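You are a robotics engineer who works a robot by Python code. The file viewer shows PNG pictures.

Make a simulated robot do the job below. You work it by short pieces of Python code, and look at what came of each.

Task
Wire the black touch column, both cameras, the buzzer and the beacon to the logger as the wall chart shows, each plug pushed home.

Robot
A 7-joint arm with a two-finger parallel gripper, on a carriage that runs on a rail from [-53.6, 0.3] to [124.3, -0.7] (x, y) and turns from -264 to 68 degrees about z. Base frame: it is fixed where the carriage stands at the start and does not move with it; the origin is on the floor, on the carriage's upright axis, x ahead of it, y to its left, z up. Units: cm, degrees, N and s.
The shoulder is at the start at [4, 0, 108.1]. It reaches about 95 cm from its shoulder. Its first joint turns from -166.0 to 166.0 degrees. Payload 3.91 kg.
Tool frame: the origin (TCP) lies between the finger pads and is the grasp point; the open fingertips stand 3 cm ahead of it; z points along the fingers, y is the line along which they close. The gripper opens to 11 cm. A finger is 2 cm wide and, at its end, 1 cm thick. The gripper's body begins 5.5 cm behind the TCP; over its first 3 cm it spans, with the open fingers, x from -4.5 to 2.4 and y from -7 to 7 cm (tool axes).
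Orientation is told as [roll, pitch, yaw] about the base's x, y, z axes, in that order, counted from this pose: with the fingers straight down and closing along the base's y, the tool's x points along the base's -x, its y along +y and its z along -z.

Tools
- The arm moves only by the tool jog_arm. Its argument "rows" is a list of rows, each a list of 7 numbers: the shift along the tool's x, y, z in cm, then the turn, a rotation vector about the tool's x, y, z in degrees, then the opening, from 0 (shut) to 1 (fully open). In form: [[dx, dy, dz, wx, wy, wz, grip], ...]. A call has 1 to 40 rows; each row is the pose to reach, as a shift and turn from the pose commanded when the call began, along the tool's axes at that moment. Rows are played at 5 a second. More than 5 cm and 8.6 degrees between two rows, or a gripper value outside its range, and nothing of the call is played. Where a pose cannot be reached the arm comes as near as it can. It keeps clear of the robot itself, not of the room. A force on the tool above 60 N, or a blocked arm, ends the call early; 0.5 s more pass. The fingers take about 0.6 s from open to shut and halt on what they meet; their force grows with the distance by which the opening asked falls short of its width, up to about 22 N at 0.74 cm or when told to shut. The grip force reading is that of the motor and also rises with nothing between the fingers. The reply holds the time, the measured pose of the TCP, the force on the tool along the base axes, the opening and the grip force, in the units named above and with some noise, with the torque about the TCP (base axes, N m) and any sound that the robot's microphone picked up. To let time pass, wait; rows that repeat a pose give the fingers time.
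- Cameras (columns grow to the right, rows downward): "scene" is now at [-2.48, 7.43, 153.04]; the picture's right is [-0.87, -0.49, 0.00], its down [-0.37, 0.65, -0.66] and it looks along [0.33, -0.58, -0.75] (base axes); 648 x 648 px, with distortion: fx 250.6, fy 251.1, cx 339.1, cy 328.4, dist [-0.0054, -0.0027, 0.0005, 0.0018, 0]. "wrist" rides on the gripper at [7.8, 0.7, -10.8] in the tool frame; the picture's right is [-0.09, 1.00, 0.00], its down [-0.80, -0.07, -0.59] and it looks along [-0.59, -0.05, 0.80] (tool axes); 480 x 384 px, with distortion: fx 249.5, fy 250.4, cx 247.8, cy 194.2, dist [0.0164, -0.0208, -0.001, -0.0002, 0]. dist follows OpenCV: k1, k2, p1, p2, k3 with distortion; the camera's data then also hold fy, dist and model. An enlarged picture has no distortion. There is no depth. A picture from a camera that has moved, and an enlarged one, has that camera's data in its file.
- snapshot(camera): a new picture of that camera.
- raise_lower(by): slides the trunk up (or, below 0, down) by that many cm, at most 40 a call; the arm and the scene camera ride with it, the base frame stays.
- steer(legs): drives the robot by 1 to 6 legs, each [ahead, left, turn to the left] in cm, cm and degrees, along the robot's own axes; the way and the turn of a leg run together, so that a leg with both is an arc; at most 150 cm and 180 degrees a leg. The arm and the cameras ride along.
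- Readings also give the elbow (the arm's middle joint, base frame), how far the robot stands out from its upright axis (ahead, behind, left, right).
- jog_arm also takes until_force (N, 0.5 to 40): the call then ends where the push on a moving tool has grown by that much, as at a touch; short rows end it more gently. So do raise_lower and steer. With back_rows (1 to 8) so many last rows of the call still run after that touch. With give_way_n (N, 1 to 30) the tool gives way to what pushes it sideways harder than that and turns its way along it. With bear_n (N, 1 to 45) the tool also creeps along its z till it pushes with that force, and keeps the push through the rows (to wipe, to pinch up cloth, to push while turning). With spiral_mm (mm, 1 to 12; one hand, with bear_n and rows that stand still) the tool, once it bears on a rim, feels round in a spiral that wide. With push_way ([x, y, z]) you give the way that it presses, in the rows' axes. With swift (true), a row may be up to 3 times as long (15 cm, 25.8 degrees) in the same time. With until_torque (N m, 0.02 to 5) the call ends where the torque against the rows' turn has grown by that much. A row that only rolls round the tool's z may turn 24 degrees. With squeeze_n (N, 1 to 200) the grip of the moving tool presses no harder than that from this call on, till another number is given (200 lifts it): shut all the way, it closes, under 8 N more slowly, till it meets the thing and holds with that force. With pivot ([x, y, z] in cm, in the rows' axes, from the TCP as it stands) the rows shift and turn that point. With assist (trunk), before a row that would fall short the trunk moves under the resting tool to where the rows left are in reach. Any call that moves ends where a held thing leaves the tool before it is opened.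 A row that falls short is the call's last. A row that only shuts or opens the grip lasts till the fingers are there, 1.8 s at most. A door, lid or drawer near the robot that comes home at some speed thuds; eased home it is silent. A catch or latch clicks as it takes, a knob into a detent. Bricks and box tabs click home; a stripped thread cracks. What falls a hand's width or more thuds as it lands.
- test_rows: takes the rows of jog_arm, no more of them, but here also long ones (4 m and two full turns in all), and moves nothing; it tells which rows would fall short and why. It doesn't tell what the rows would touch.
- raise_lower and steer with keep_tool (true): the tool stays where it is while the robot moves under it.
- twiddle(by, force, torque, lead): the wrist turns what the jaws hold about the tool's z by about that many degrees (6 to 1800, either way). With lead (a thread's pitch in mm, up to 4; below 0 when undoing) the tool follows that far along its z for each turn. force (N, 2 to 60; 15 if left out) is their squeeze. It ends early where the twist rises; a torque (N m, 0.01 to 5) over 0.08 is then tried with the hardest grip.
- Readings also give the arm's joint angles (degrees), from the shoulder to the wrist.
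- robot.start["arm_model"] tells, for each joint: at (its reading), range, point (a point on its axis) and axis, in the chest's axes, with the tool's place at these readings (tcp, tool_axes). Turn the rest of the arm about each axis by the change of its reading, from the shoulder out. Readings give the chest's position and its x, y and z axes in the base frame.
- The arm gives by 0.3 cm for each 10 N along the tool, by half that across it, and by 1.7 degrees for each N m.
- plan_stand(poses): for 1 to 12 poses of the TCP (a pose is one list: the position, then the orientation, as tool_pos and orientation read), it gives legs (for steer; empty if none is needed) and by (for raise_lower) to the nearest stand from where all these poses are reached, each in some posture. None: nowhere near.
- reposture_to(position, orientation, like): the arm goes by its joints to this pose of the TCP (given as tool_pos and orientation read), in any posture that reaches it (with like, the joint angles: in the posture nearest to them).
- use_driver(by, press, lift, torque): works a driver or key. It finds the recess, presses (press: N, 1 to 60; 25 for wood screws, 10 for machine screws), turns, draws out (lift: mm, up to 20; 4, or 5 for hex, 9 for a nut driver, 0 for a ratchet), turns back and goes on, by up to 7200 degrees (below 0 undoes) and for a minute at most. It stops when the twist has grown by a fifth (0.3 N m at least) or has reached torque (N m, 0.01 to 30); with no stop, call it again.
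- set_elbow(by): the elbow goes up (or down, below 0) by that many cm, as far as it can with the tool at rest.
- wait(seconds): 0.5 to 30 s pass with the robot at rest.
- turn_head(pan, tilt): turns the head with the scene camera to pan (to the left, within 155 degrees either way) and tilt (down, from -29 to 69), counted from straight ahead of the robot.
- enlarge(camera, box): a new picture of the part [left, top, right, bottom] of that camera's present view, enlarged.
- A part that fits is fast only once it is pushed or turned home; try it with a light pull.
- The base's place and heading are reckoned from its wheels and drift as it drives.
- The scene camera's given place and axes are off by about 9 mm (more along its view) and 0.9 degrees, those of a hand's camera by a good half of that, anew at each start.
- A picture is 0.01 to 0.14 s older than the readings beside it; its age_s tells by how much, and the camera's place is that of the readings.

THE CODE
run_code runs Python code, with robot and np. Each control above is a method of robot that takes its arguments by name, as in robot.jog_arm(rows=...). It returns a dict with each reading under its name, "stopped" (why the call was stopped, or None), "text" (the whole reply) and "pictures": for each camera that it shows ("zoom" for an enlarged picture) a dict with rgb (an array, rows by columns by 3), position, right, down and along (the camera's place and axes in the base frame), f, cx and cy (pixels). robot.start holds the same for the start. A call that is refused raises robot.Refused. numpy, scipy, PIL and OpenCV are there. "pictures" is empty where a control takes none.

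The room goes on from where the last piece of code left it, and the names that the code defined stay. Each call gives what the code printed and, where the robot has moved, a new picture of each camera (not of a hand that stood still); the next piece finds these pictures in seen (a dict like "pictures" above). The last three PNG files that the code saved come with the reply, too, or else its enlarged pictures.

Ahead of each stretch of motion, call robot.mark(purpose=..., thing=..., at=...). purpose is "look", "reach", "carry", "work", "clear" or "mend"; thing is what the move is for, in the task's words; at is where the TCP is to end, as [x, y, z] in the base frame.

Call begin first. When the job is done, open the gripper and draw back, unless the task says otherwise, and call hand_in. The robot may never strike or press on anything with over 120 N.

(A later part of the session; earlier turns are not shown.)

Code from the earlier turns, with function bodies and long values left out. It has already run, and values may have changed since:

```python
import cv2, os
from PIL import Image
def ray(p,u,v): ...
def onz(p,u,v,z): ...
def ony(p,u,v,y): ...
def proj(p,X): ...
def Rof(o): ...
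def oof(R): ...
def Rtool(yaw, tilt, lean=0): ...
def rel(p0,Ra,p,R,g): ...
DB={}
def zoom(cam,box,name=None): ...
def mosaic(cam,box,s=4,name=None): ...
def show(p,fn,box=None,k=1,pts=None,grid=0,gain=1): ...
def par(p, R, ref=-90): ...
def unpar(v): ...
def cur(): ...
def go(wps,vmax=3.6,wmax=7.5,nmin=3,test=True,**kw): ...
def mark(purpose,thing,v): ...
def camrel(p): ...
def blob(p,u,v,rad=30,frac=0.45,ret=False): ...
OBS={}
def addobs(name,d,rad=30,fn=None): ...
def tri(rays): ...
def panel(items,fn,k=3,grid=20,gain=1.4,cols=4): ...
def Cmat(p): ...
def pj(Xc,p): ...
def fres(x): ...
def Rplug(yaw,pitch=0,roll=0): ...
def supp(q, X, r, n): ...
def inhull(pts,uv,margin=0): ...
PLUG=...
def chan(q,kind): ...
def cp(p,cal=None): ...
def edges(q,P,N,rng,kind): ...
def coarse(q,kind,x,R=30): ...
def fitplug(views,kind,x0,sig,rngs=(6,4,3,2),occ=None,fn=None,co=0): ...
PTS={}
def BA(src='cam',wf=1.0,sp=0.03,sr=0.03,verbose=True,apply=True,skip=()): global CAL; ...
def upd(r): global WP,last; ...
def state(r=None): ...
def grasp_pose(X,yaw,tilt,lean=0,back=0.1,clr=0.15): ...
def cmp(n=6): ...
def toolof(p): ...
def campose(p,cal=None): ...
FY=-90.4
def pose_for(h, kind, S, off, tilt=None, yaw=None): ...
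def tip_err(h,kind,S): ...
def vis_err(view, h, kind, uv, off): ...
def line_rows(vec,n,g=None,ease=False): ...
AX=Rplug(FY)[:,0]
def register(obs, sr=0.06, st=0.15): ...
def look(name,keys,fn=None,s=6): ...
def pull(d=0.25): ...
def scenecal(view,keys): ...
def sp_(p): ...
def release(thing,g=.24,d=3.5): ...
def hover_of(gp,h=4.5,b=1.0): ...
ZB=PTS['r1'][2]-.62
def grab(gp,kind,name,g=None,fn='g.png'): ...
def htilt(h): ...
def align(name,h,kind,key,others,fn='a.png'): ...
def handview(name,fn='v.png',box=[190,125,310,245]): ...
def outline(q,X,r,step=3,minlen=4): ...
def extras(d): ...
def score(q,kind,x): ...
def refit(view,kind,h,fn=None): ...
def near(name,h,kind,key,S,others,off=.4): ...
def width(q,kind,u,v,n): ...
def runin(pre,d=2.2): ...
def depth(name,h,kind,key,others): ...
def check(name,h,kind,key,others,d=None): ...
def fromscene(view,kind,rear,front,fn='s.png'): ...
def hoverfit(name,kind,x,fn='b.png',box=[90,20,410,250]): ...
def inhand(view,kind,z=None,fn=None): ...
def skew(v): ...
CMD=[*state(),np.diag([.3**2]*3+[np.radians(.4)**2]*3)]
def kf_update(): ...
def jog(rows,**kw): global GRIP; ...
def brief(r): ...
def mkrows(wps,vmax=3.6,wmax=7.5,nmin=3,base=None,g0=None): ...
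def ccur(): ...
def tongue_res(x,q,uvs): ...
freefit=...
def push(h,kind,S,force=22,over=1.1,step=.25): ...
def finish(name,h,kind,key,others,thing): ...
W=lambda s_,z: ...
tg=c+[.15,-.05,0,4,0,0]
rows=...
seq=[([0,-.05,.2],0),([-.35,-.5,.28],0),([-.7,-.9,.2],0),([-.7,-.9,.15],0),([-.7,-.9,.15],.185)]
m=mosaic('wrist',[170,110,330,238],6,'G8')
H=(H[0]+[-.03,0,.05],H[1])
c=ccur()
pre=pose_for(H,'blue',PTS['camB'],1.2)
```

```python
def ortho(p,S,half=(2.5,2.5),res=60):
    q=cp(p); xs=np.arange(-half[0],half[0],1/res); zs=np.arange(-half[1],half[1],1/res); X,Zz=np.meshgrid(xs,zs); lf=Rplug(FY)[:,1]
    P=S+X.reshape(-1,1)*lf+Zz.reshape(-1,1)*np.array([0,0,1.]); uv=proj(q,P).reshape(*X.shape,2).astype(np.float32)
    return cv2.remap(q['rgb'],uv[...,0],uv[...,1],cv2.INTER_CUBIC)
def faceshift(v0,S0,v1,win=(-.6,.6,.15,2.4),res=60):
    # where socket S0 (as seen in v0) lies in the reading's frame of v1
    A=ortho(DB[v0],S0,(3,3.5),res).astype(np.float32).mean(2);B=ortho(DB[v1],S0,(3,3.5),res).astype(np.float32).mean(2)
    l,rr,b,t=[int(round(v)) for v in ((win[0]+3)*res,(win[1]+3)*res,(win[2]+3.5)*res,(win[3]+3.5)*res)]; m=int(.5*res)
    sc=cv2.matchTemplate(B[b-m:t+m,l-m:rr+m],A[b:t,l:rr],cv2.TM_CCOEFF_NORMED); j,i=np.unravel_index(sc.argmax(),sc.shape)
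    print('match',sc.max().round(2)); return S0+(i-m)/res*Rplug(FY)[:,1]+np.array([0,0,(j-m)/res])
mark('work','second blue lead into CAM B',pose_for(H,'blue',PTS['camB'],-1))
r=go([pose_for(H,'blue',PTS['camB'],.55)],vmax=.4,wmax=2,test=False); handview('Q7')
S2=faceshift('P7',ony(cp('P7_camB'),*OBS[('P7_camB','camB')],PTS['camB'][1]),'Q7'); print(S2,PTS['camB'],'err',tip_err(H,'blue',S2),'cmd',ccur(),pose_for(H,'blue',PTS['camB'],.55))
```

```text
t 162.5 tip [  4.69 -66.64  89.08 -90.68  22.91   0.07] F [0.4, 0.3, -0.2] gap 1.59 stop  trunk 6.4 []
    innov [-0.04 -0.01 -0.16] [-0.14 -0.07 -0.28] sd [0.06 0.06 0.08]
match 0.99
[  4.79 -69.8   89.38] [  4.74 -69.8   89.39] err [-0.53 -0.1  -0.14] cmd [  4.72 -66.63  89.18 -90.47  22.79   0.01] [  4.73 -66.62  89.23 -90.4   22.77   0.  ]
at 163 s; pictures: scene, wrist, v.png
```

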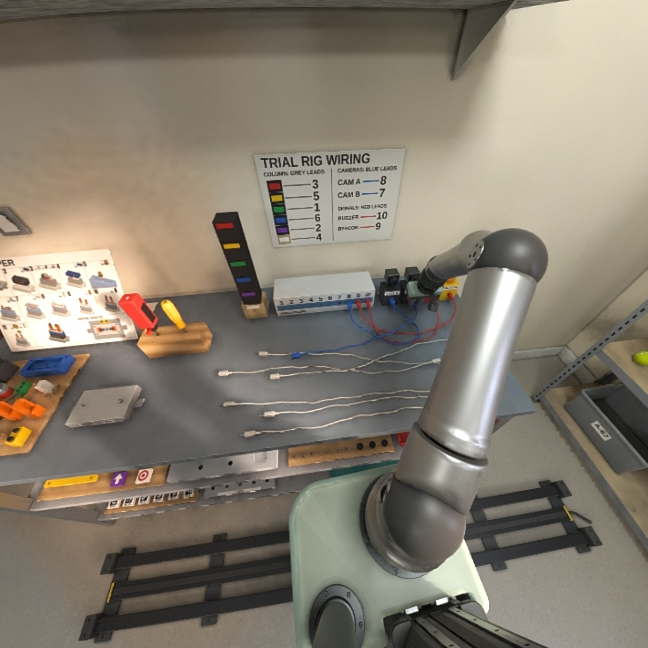

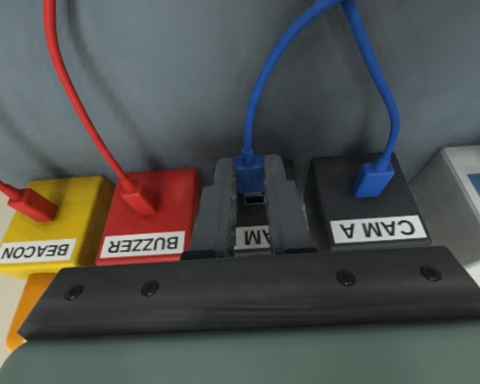

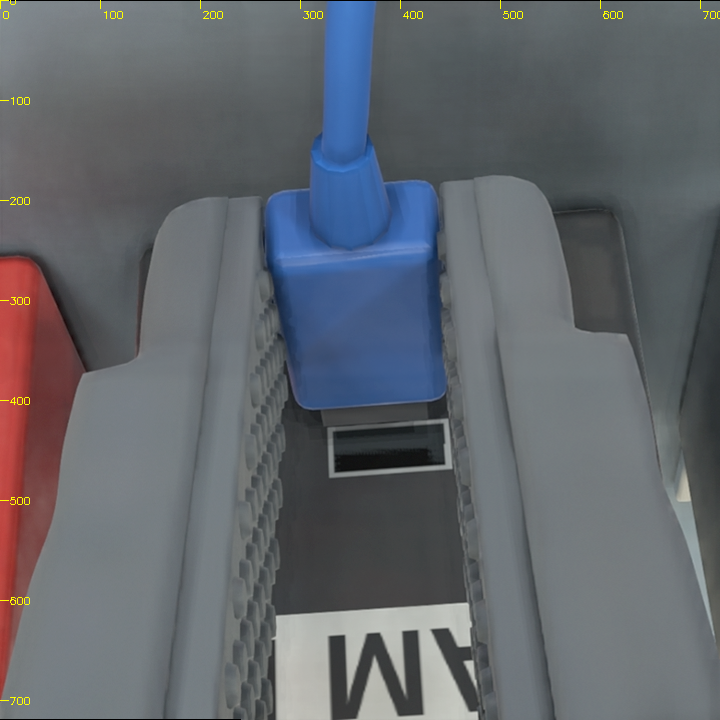

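```python
def finish(name,h,kind,key,others,thing,bias=(0,0,0),force=22,over=1.1):
    mark('work',thing,pose_for(h,kind,PTS[key],-PLUG[kind]['lp']))
    r=push(h,kind,PTS[key]+bias,force=force,over=over); e=depth(name+'a',h,kind,key,others); ok=False
    if 'snap' in r['text']:
        e2,F=check(name+'b',h,kind,key,others); ok=F[1]<-1.5 and abs(e2[0]-e[0])<(.15 if others else .25)
    handview(name+'v'); print('HOME' if ok else 'NOT CONFIRMED'); return ok
ok=finish('R7',H,'blue','camB',[],'second blue lead into CAM B',bias=(.06,0,.06),force=27,over=1.4)
S3=faceshift('P7',ony(cp('P7_camB'),*OBS[('P7_camB','camB')],PTS['camB'][1]),'R7v',win=(-.6,.6,1.0,2.6)); print(S3-PTS['camB'],tip_err(H,'blue',S3))
ms=mosaic('scene',[240,270,460,400],6,'S10'); show(ms,'a.png',grid=100);
```

```text
push from 0.54 corr [ 0.08 -0.    0.11  0.07 -0.02 -0.01]
t 165.2 tip [  4.81 -68.71  89.33 -90.15  21.18   0.44] F [1.7, 24.0, 0.9] gap 1.64 stop  trunk 6.4 ['heard: snap']
depth [1.55 0.1  0.03] res 0.0 marks 0
t 166.1 tip [  4.8  -68.75  89.32 -90.26  21.7    0.23] F [2.04, 15.71, -0.4] gap 1.61 stop  trunk 6.4 []
depth [1.58 0.08 0.04] res 0.0 marks 0
NOT CONFIRMED
match 0.94
[ 0.06 -0.    0.22] [ 1.58  0.02 -0.18]
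at 166 s; pictures: scene, wrist, v.png, a.png
```

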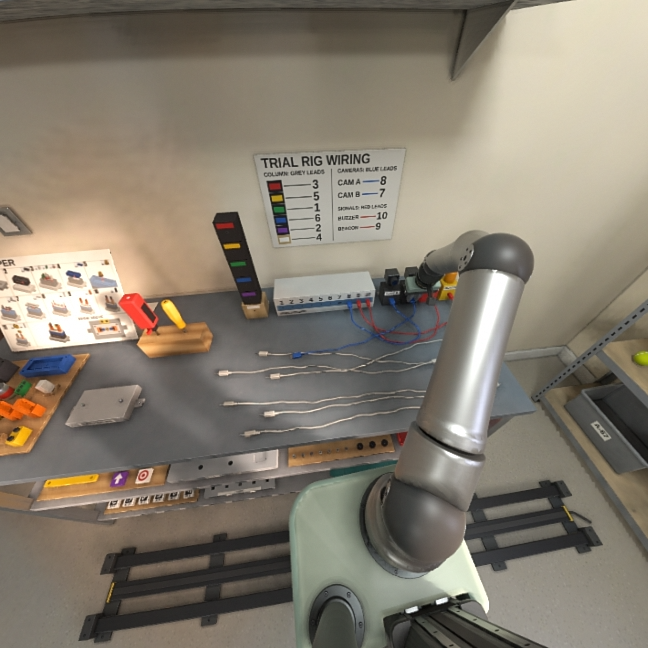

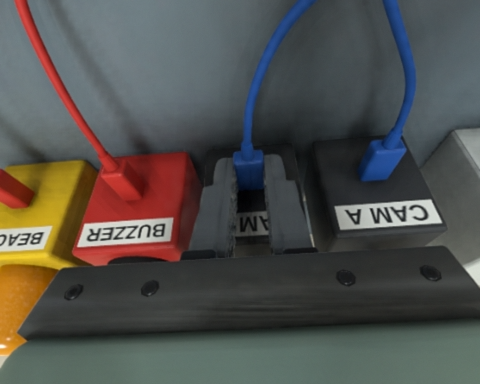

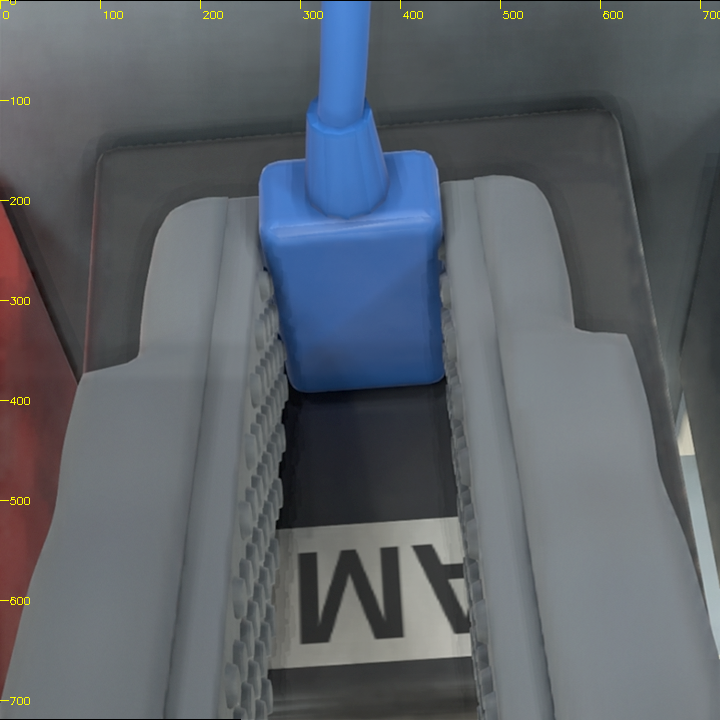

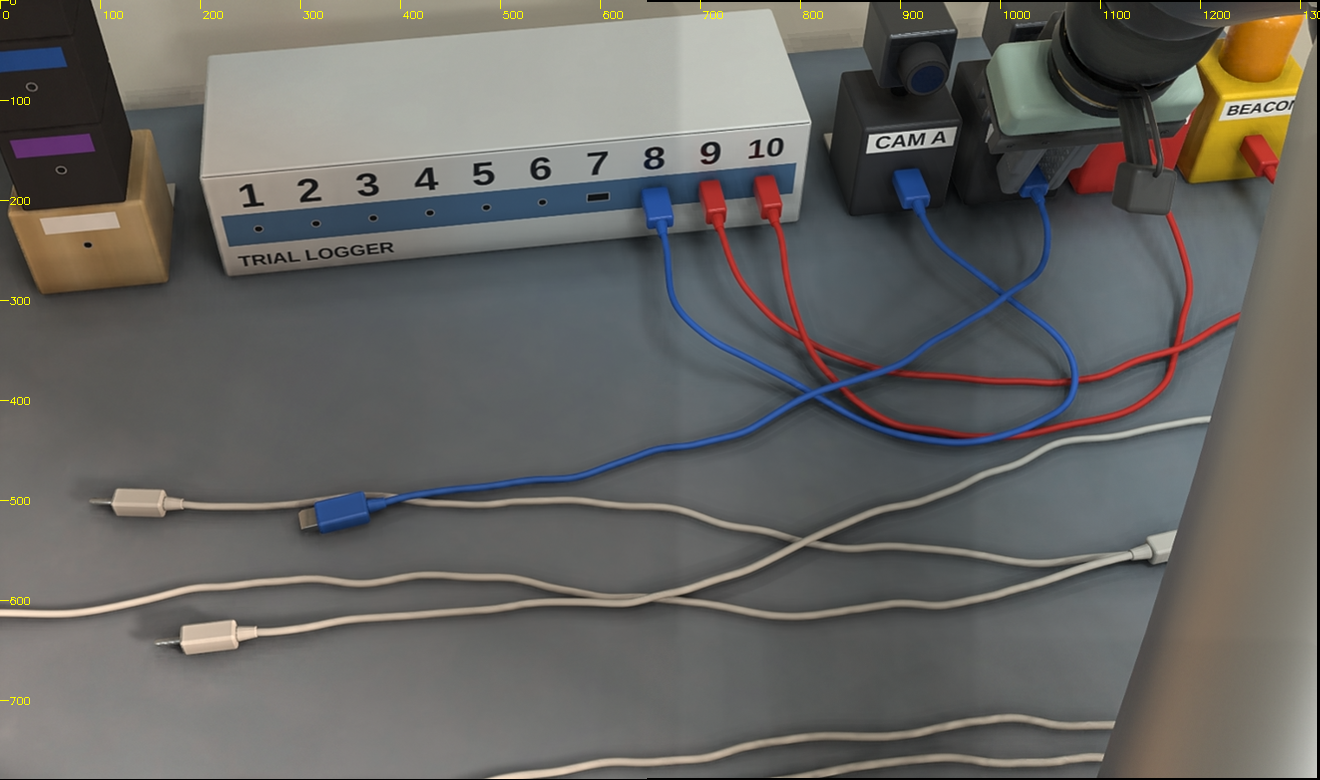

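```python
r=pull(.9)
handview('R7w'); H3=freefit('R7w','blue',(np.array([.2,0,2.8]),Rtool(0,22).T))
S3=faceshift('P7',ony(cp('P7_camB'),*OBS[('P7_camB','camB')],PTS['camB'][1]),'R7w',win=(-.6,.6,1.0,2.6)); print(S3-PTS['camB'],tip_err(H3,'blue',S3))
```

```text
t 167.0 tip [  4.81 -68.6   89.16 -90.22  23.18   0.11] F [0.5, -6.42, -1.65] gap 1.61 stop  trunk 6.4 []
[(32.2, 1.1), (32.2, 1.1), (32.2, 1.1)]
in hand [0.19 0.   2.55] tilt 22.07 axis [-0.93 -0.01  0.38] side [-0.01  1.    0.01]
match 0.95
[ 0.06 -0.    0.02] [ 0.8  -0.02  0.14]
at 167 s; pictures: scene, wrist, v.png
```

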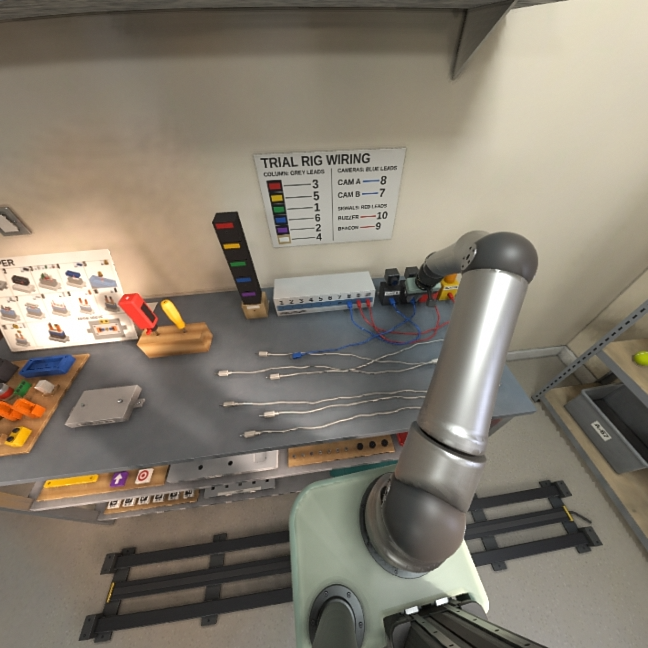

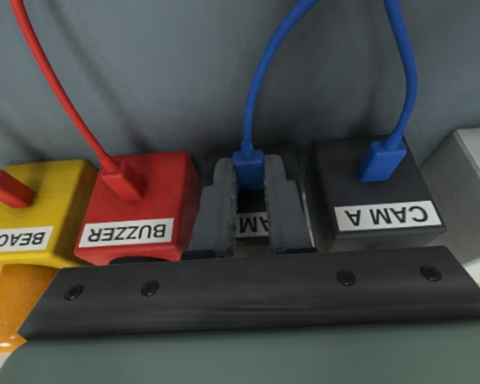

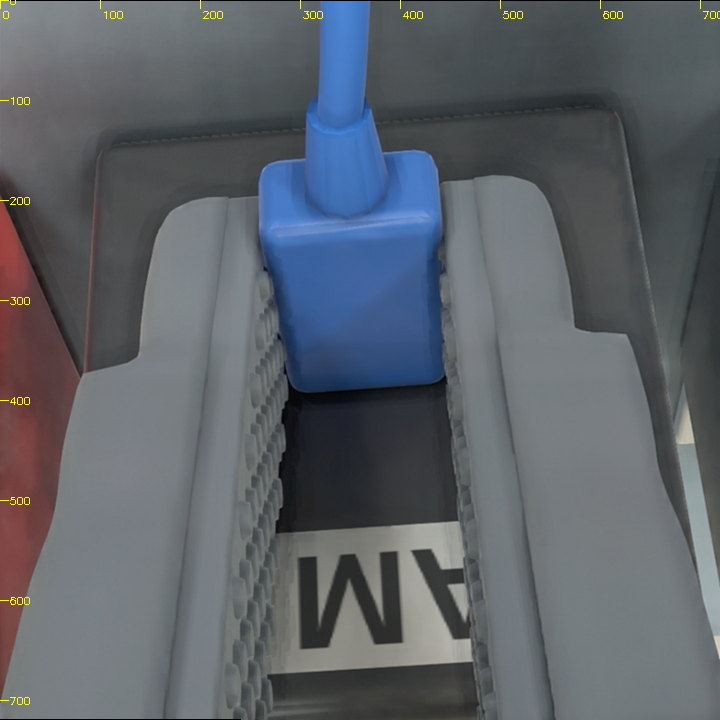

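```python
release('second blue lead in CAM B',g=.24)
m=mosaic('wrist',[90,90,410,210],6,'V7'); show(m,'c.png',grid=100,gain=1.5,k=.7)
for k,kind in (('camB','blue'),('camA','blue')):
    w=fitplug(['V7'],kind,np.r_[PTS[k]-1.36*AX,FY,0,0],[.1,.4,.02,1,.7,.7,.005,.005,.005],co=16); print(k,'gap',((PTS[k]-w[:3])@AX-w[6]/2).round(2),w[:6])
x=fromscene('S10','blue',(368,506),(318,517),fn=None)
gp=grasp_pose(x[:3],x[3],10); hv=hover_of(gp,4.5,1.0)
mark('reach','left plug of the second blue lead',gp)
r=go([[11,-61,97,-75,19,0,.22],[36,-53,96,-5,11,0,.22],np.r_[hv,.22]])
x=hoverfit('W13','blue',x,box=[150,40,350,200])
```

```text
t 168.9 tip [  4.74 -66.87  92.54 -90.23  22.6    0.19] F [-0.2, 0.1, -0.4] gap 2.59 stop  trunk 6.4 []
    innov [-0.06 -0.02  0.05] [ 0.17 -0.19  0.17] sd [0.06 0.06 0.07]
camB gap -0.04 [  4.79 -68.49  89.47 -90.09   2.69  -0.3 ]
camA gap -0.12 [ 12.52 -68.62  89.45 -91.39   1.72  -0.28]
scene [ 49.17 -50.45  86.45   8.16]
t 173.2 tip [ 48.02 -50.6   90.67   8.17  10.02   0.07] F [-0.3, -0.2, 0.5] gap 2.4 stop  trunk 6.4 []
    innov [-0.06 -0.   -0.1 ] [ 0.07 -0.01  0.01] sd [0.06 0.08 0.08]
hover [ 49.09 -50.46  86.44   7.33  -0.2   -0.05   2.69   1.64   0.99]
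at 173 s; pictures: scene, wrist, c.png, a.png, b.png
```

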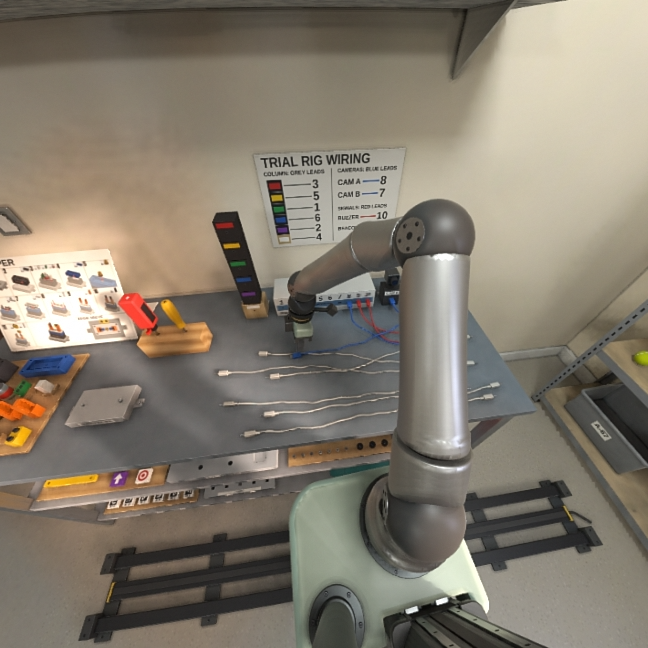

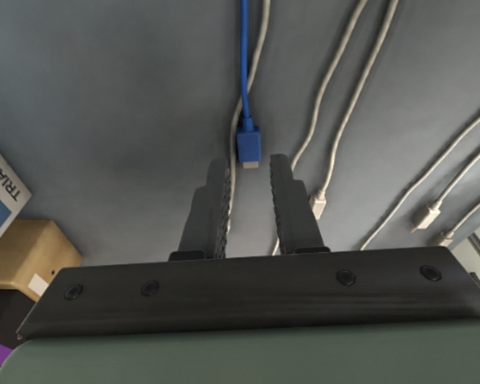

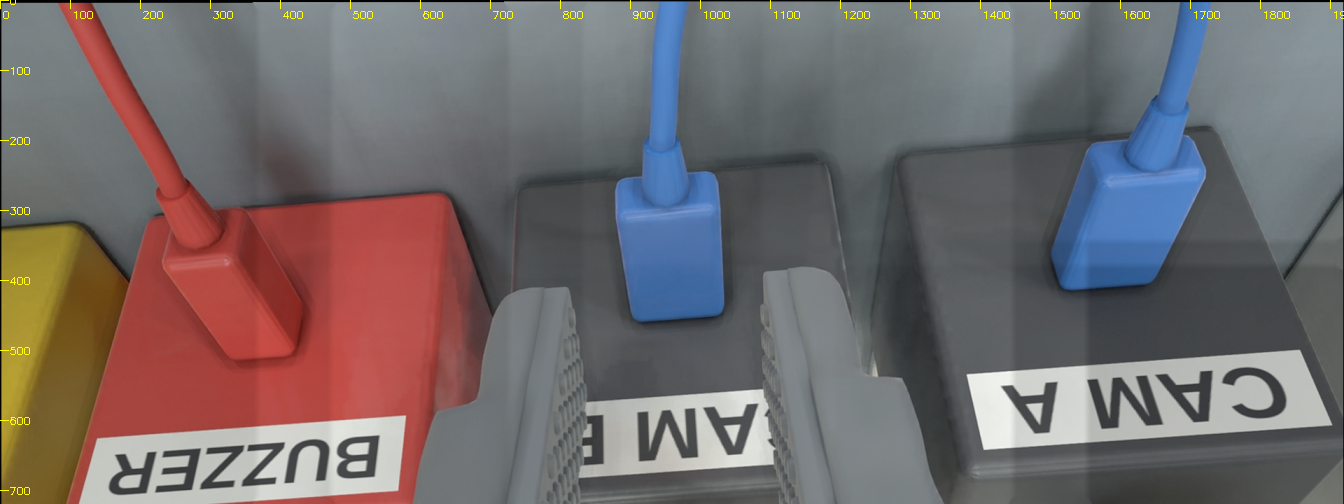

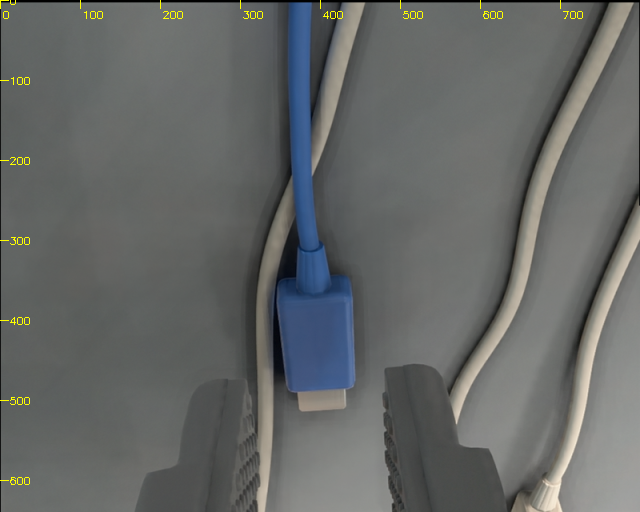

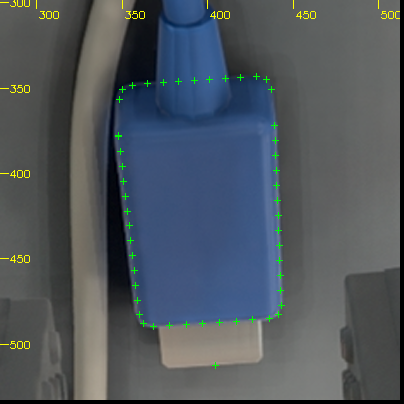

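```python
ZT=86.05
q=cp('W13'); Rp=Rplug(x[3])
for uv in ((345,290),(332,360),(331,450),(655,260),(640,350),(600,450)): print('grey',Rp.T@(onz(q,*uv,ZB+.2)-x[:3]))
def gpose(x,tilt,back=.1,clr=0.):
    g=grasp_pose(x[:3],x[3],tilt,back=back); g[2]=ZT+clr+.96*np.sin(np.radians(tilt)); return g
gp=gpose(x,10,.15,.53); side=Rp[:,1]
W=lambda s_,z,dy=0:np.r_[gp[:2]+s_*side[:2],gp[2]+z,gp[3]+dy,gp[4:6],.2]
rows,V=mkrows([W(0,1.8),W(.03,.1),W(.8,0,2),W(1.7,0,5),W(1.8,-.9,5)],vmax=.5); print(len(rows)); r=jog(rows,until_force=2.5)
m=mosaic('wrist',[170,110,330,238],6,'G9a'); show(m,'a.png',gain=1.3,grid=100)
if cur()[2]<ZT+.17+.15:
    r=jog([[0,0,0,0,0,0,0]])
    m=mosaic('wrist',[170,110,330,238],6,'G9'); show(m,'c.png',gain=1.3,grid=100,k=.7)
    H=freefit('G9','blue',(np.array([-.1,0,2.7]),Rtool(0,10).T),'b.png'); Hb=inhand('G9','blue',z=ZT+.48)
```

```text
grey [-2.56 -0.74 -0.29]
grey [-1.19 -1.12 -0.29]
grey [ 0.84 -1.37 -0.29]
grey [-2.7   4.6  -0.29]
grey [-0.95  4.54 -0.29]
grey [ 1.28  3.99 -0.29]
16
t 177.0 tip [ 48.63 -48.77  86.23  12.15  10.09   0.18] F [-0.2, -0.2, -0.3] gap 2.33 stop stopped in row 16: the force on the tool changed trunk 6.5 []
    innov [-0.09 -0.09 -0.  ] [ 0.19 -0.05 -0.19] sd [0.07 0.08 0.14]
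t 177.5 tip [ 48.63 -48.78  86.24  12.15  10.09   0.17] F [0.05, -0.41, 0.38] gap 1.57 stop  trunk 6.5 []
[(34.1, -4.7), (34.1, -4.6), (34.1, -4.6)]
in hand [0.13 0.   2.44] tilt 14.73 axis [-0.97  0.    0.25] side [0.01 1.   0.01]
plug [ 48.66 -48.78  86.46  12.31  -0.08   0.12   2.69   1.66   0.99] in hand [-0.07 -0.01  2.78] axis [-0.98  0.    0.18] tilt 10.17
at 178 s; pictures: scene, wrist, a.png, c.png, b.png
```

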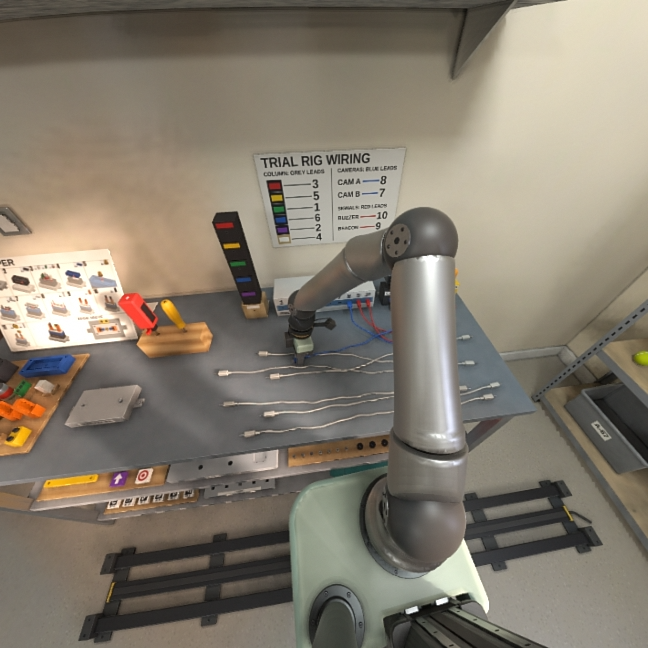

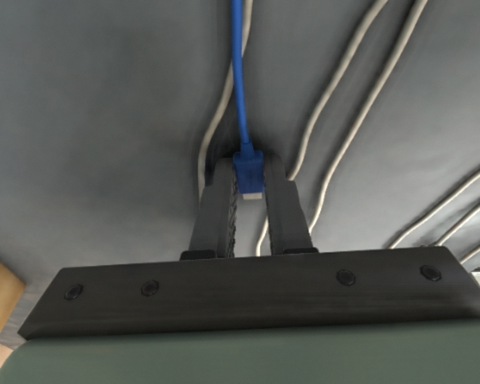

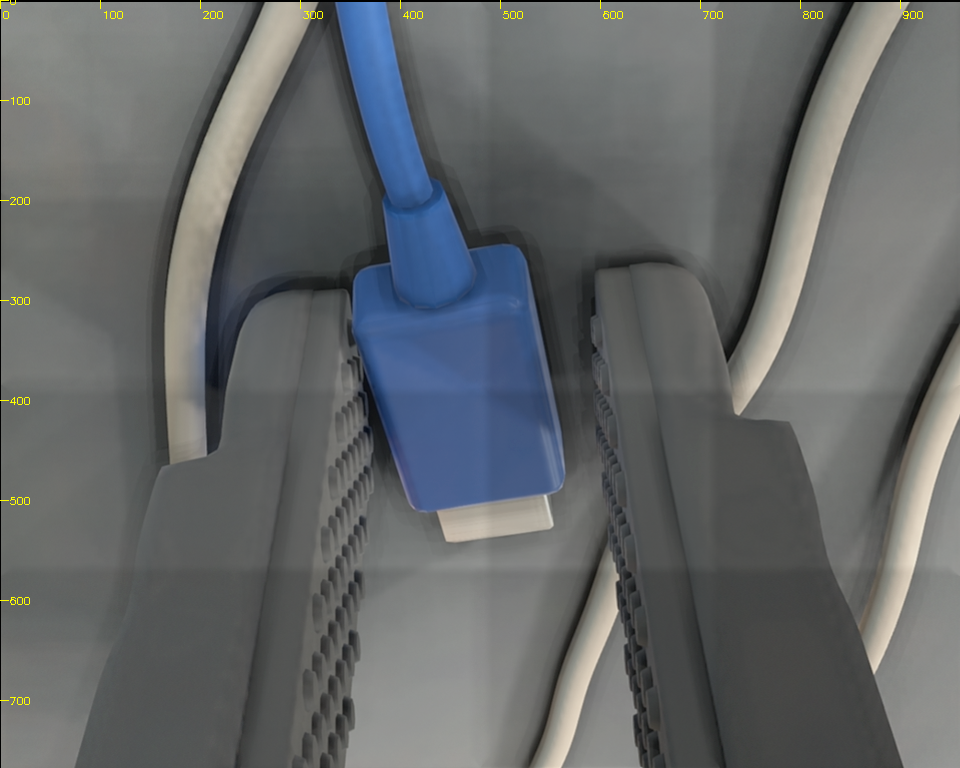

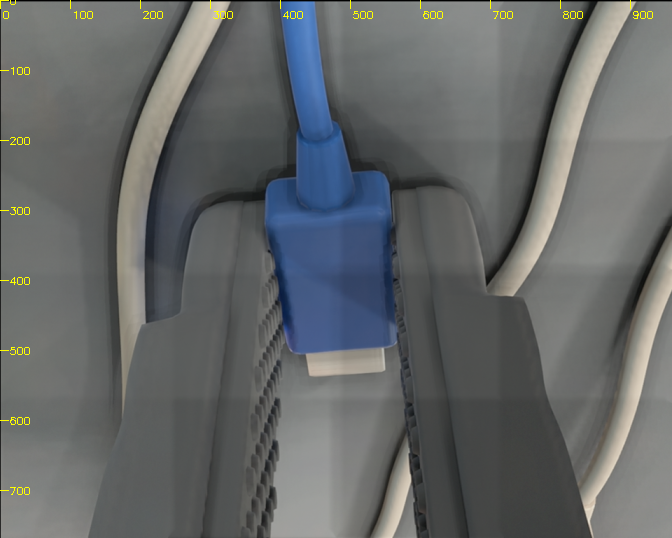

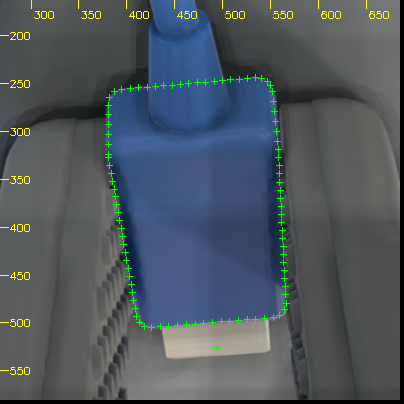

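```python
def inhand_touch(view,kind,fn=None,gap=.06):
    p=DB[view]; t,Rt=toolof(p); v=par(t,Rt); d=PLUG[kind]; hh={'blue':.5,'red':.6,'grey':.6}[kind]
    x0=np.r_[v[:2],v[2]+hh-.96*np.sin(np.radians(v[4]))-gap,v[3],0,v[5]]; x=fitplug([view],kind,x0,[.4,.4,.008,.2,.3,.2,.02,.04,.02],co=40,fn=fn)
    h=(Rt.T@(x[:3]-t),Rt.T@Rplug(*x[3:6])); print('plug',x,'in hand',h[0],'axis',h[1][:,0],'tilt',round(htilt(h),2)); return h
def shift(v0,v1,box=(215,143,285,200)):
    # largest local image shift of the held plug between two hand views (px at f=1500)
    out=[]
    def crop(p):
        k=1500/p['f']; M=np.array([[k,0,(247.8-box[0])*6-k*p['cx']],[0,k,(194.2-box[1])*6-k*p['cy']]]); return cv2.warpAffine(p['rgb'],M,((box[2]-box[0])*6,(box[3]-box[1])*6),flags=cv2.INTER_CUBIC)
    return np.hstack([crop(DB[v0]),crop(DB[v1])])
H=inhand_touch('G9','blue'); c=ccur()
pre=pose_for(H,'blue',PTS['p7'],1.2); print(pre)
mark('carry','second blue lead to logger port 7',pose_for(H,'blue',PTS['p7'],-1))
r=go([c+[-.3,0,1.8,0,0,0],[42,-51,91.5,-20,10,0],[34.5,-56.5,91.2,-68,10,0],[32.4,-61,90,-87,10,0],runin(pre),pre],vmax=1.8,wmax=6.5)
S=align('P8',H,'blue','p7',['p5','p4','p3']); handview('P8'); Image.fromarray(shift('G9','P8')).save('c.png'); print('cmd',ccur(),'want',pre)
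```

```text
plug [ 48.63 -48.79  86.51  12.35  -0.19   0.11   2.68   1.66   0.97] in hand [-0.04 -0.01  2.73] axis [-0.98  0.    0.18] tilt 10.28
[ 32.25 -66.39  89.64 -90.4   10.28   0.  ]
t 182.4 tip [ 32.3  -66.43  89.56 -89.98  10.47  -0.08] F [0.1, -0.3, -0.6] gap 1.57 stop  trunk 6.5 []
    innov [ 0.04 -0.04 -0.08] [-0.18  0.08  0.42] sd [0.07 0.07 0.1 ]
reg [-0.02 -0.   -0.09  0.    0.02  0.01] res [-0.2   0.25  0.45  0.17  0.13 -0.02 -0.39 -0.44]
socket [ 32.25 -69.93  89.99] map [ 32.25 -69.93  90.  ] err [-1.15  0.04 -0.16]
cmd [ 32.29 -66.41  89.61 -90.28  10.32  -0.01] want [ 32.25 -66.39  89.64 -90.4   10.28   0.  ]
at 182 s; pictures: scene, wrist, a.png, v.png, c.png
```

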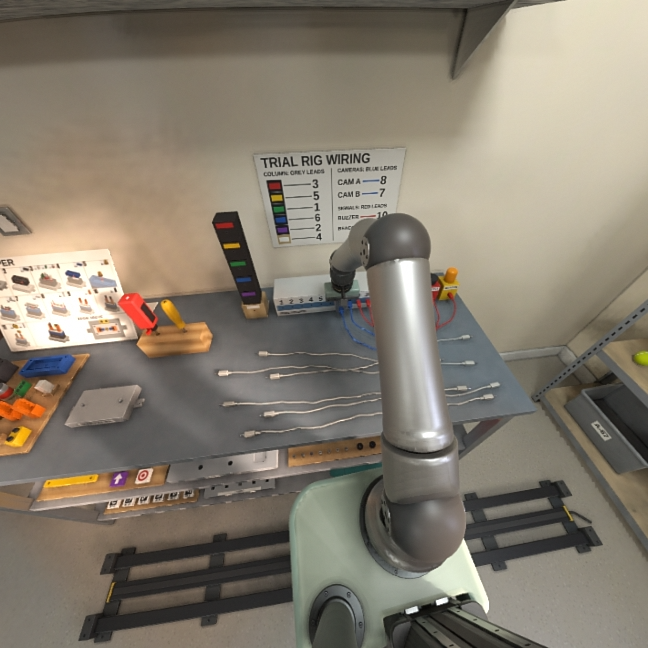

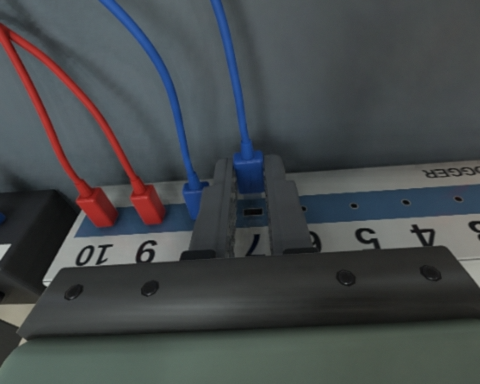

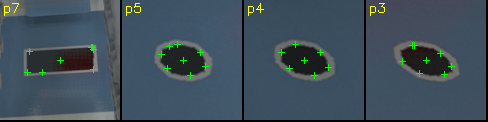

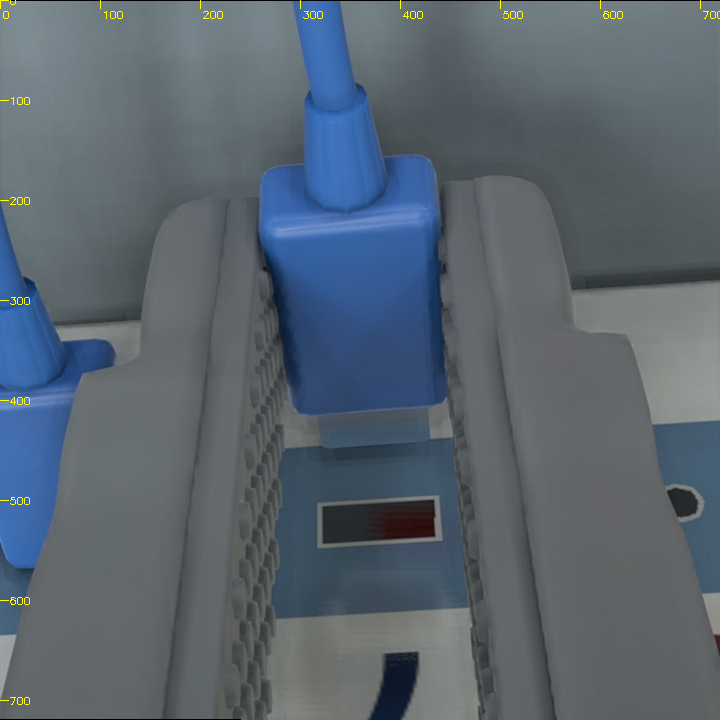

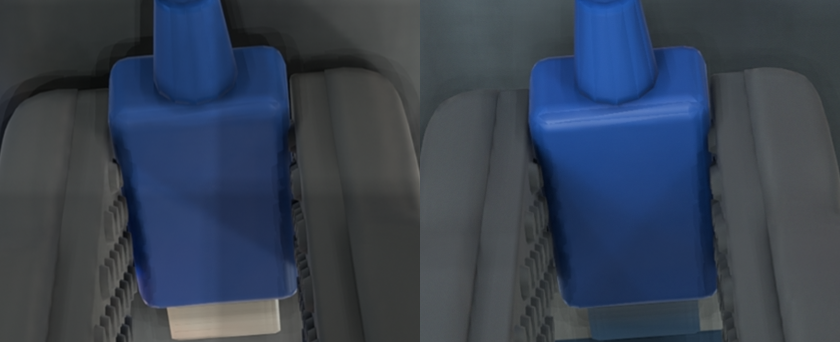

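```python
def cmd_err(h,kind,S):
    t,R=CMD[0],CMD[1]; d=PLUG[kind]; return Rplug(FY).T@(t+R@(h[0]+h[1][:,0]*(d['L']/2+d['lp']))-S)
def biasfor(h,kind,key,S,w=.5):
    # blend the filtered command with the seen error
    ev=tip_err(h,kind,S); ec=cmd_err(h,kind,PTS[key]); d=-w*(ev-ec); d[0]=0; print('seen',ev,'cmd',ec); return Rplug(FY)@d
ok=finish('R8',H,'blue','p7',['p5','p4','p3'],'second blue lead into logger port 7',bias=biasfor(H,'blue','p7',S),force=21)
```

```text
seen [-1.15  0.04 -0.16] cmd [-1.18  0.04 -0.03]
push from 1.18 corr [-0.03  0.    0.1  -0.12 -0.04  0.01]
t 185.9 tip [ 32.2  -68.61  89.64 -90.24   9.69  -0.17] F [0.7, 3.2, -0.9] gap 1.62 stop stopped in row 14: the force on the tool changed trunk 6.5 ['heard: snap']
depth [ 1.1   0.02 -0.06] res 0.3 marks 2
t 186.7 tip [ 32.19 -68.62  89.62 -90.38  10.54   0.16] F [0.09, -3.93, -0.74] gap 1.62 stop  trunk 6.5 []
depth [ 1.07  0.01 -0.03] res 0.3 marks 2
HOME
at 187 s; pictures: scene, wrist, v.png
```

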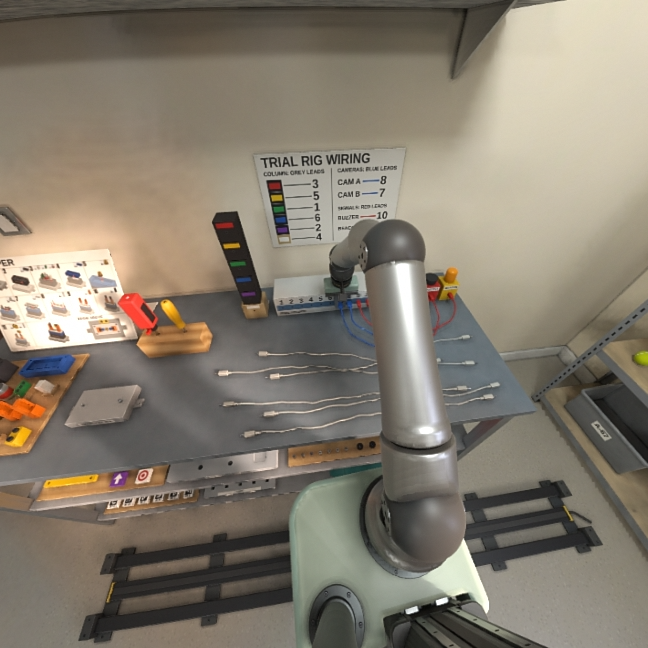

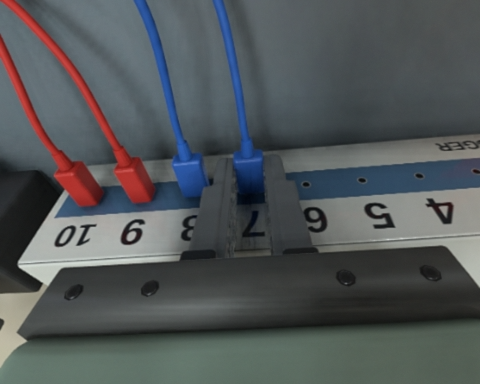

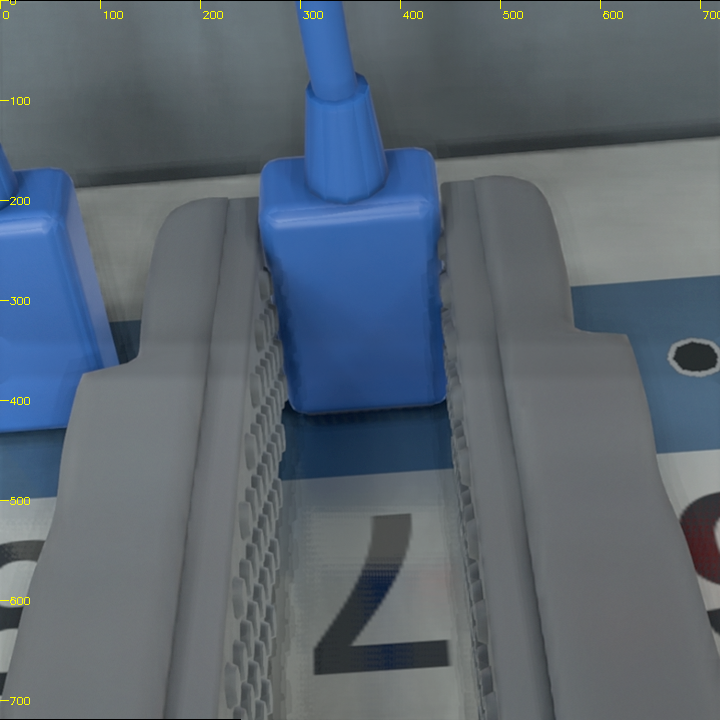

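```python
assert ok
release('second blue lead in port 7',g=.215)
m=mosaic('wrist',[70,70,330,200],6,'V9'); show(m,'a.png',grid=100,gain=1.3,k=.8)
ob=look('V9r',['p5','p4','p3']); xr,_=register(ob)
for k,kind in (('p7','blue'),('p8','blue'),('p9','red'),('p10','red')):
    c0=PTS[k]-xr[:3]-1.36*AX
    w=fitplug(['V9'],kind,np.r_[c0,FY,0,0],[.1,.4,.005,1,.3,.7,.02,.03,.02],co=8); print(k,'gap',((PTS[k]-xr[:3]-w[:3])@AX-w[6]/2).round(2),w[3:])
def topview(views,x0=-18,x1=80,y0=-68,y1=-22,res=16):
    X,Y=np.meshgrid(np.arange(x1,x0,-1/res),np.arange(y0,y1,1/res)); P=np.c_[X.ravel(),Y.ravel(),np.full(X.size,ZB+.3)]; out=[]
    for q in views:
        uv=proj(q,P).reshape(*X.shape,2).astype(np.float32); im=cv2.remap(q['rgb'],uv[...,0],uv[...,1],cv2.INTER_CUBIC)
        for xx in range(-10,int(x1),10): cv2.putText(im,str(xx),(int((x1-xx)*res),12),0,.4,(255,255,0),1); cv2.line(im,(int((x1-xx)*res),0),(int((x1-xx)*res),6),(255,255,0))
        for yy in range(-60,int(y1),10): cv2.putText(im,str(yy),(8,int((yy-y0)*res)+4),0,.4,(255,255,0),1); cv2.line(im,(0,int((yy-y0)*res)),(6,int((yy-y0)*res)),(255,255,0))
        out.append(im)
    return np.vstack(out)
def overview(name,fn='o.png'):
    mosaic('scene',[200,280,520,450],6,name); Image.fromarray(topview([sp_(name)])).save(fn)
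overview('S11')
Image.fromarray(topview([cp('W1')])).save('w.png')
```

```text
t 188.6 tip [ 32.15 -67.76  93.2  -90.43  10.21  -0.14] F [0.7, 1.2, -0.5] gap 2.4 stop  trunk 6.5 []
    innov [-0.09 -0.09  0.05] [ 0.07  0.14 -0.03] sd [0.08 0.14 0.09]
p7 gap -0.08 [-90.07  -0.05  -0.02   2.7    1.67   1.  ]
p8 gap -0.01 [-90.67   0.18  -0.58   2.73   1.65   1.01]
p9 gap -0.07 [-90.72   0.25   0.03   2.76   1.27   1.24]
p10 gap -0.04 [-91.34   0.29  -0.13   2.76   1.25   1.25]
at 189 s; pictures: scene, wrist, a.png, o.png, w.png
```

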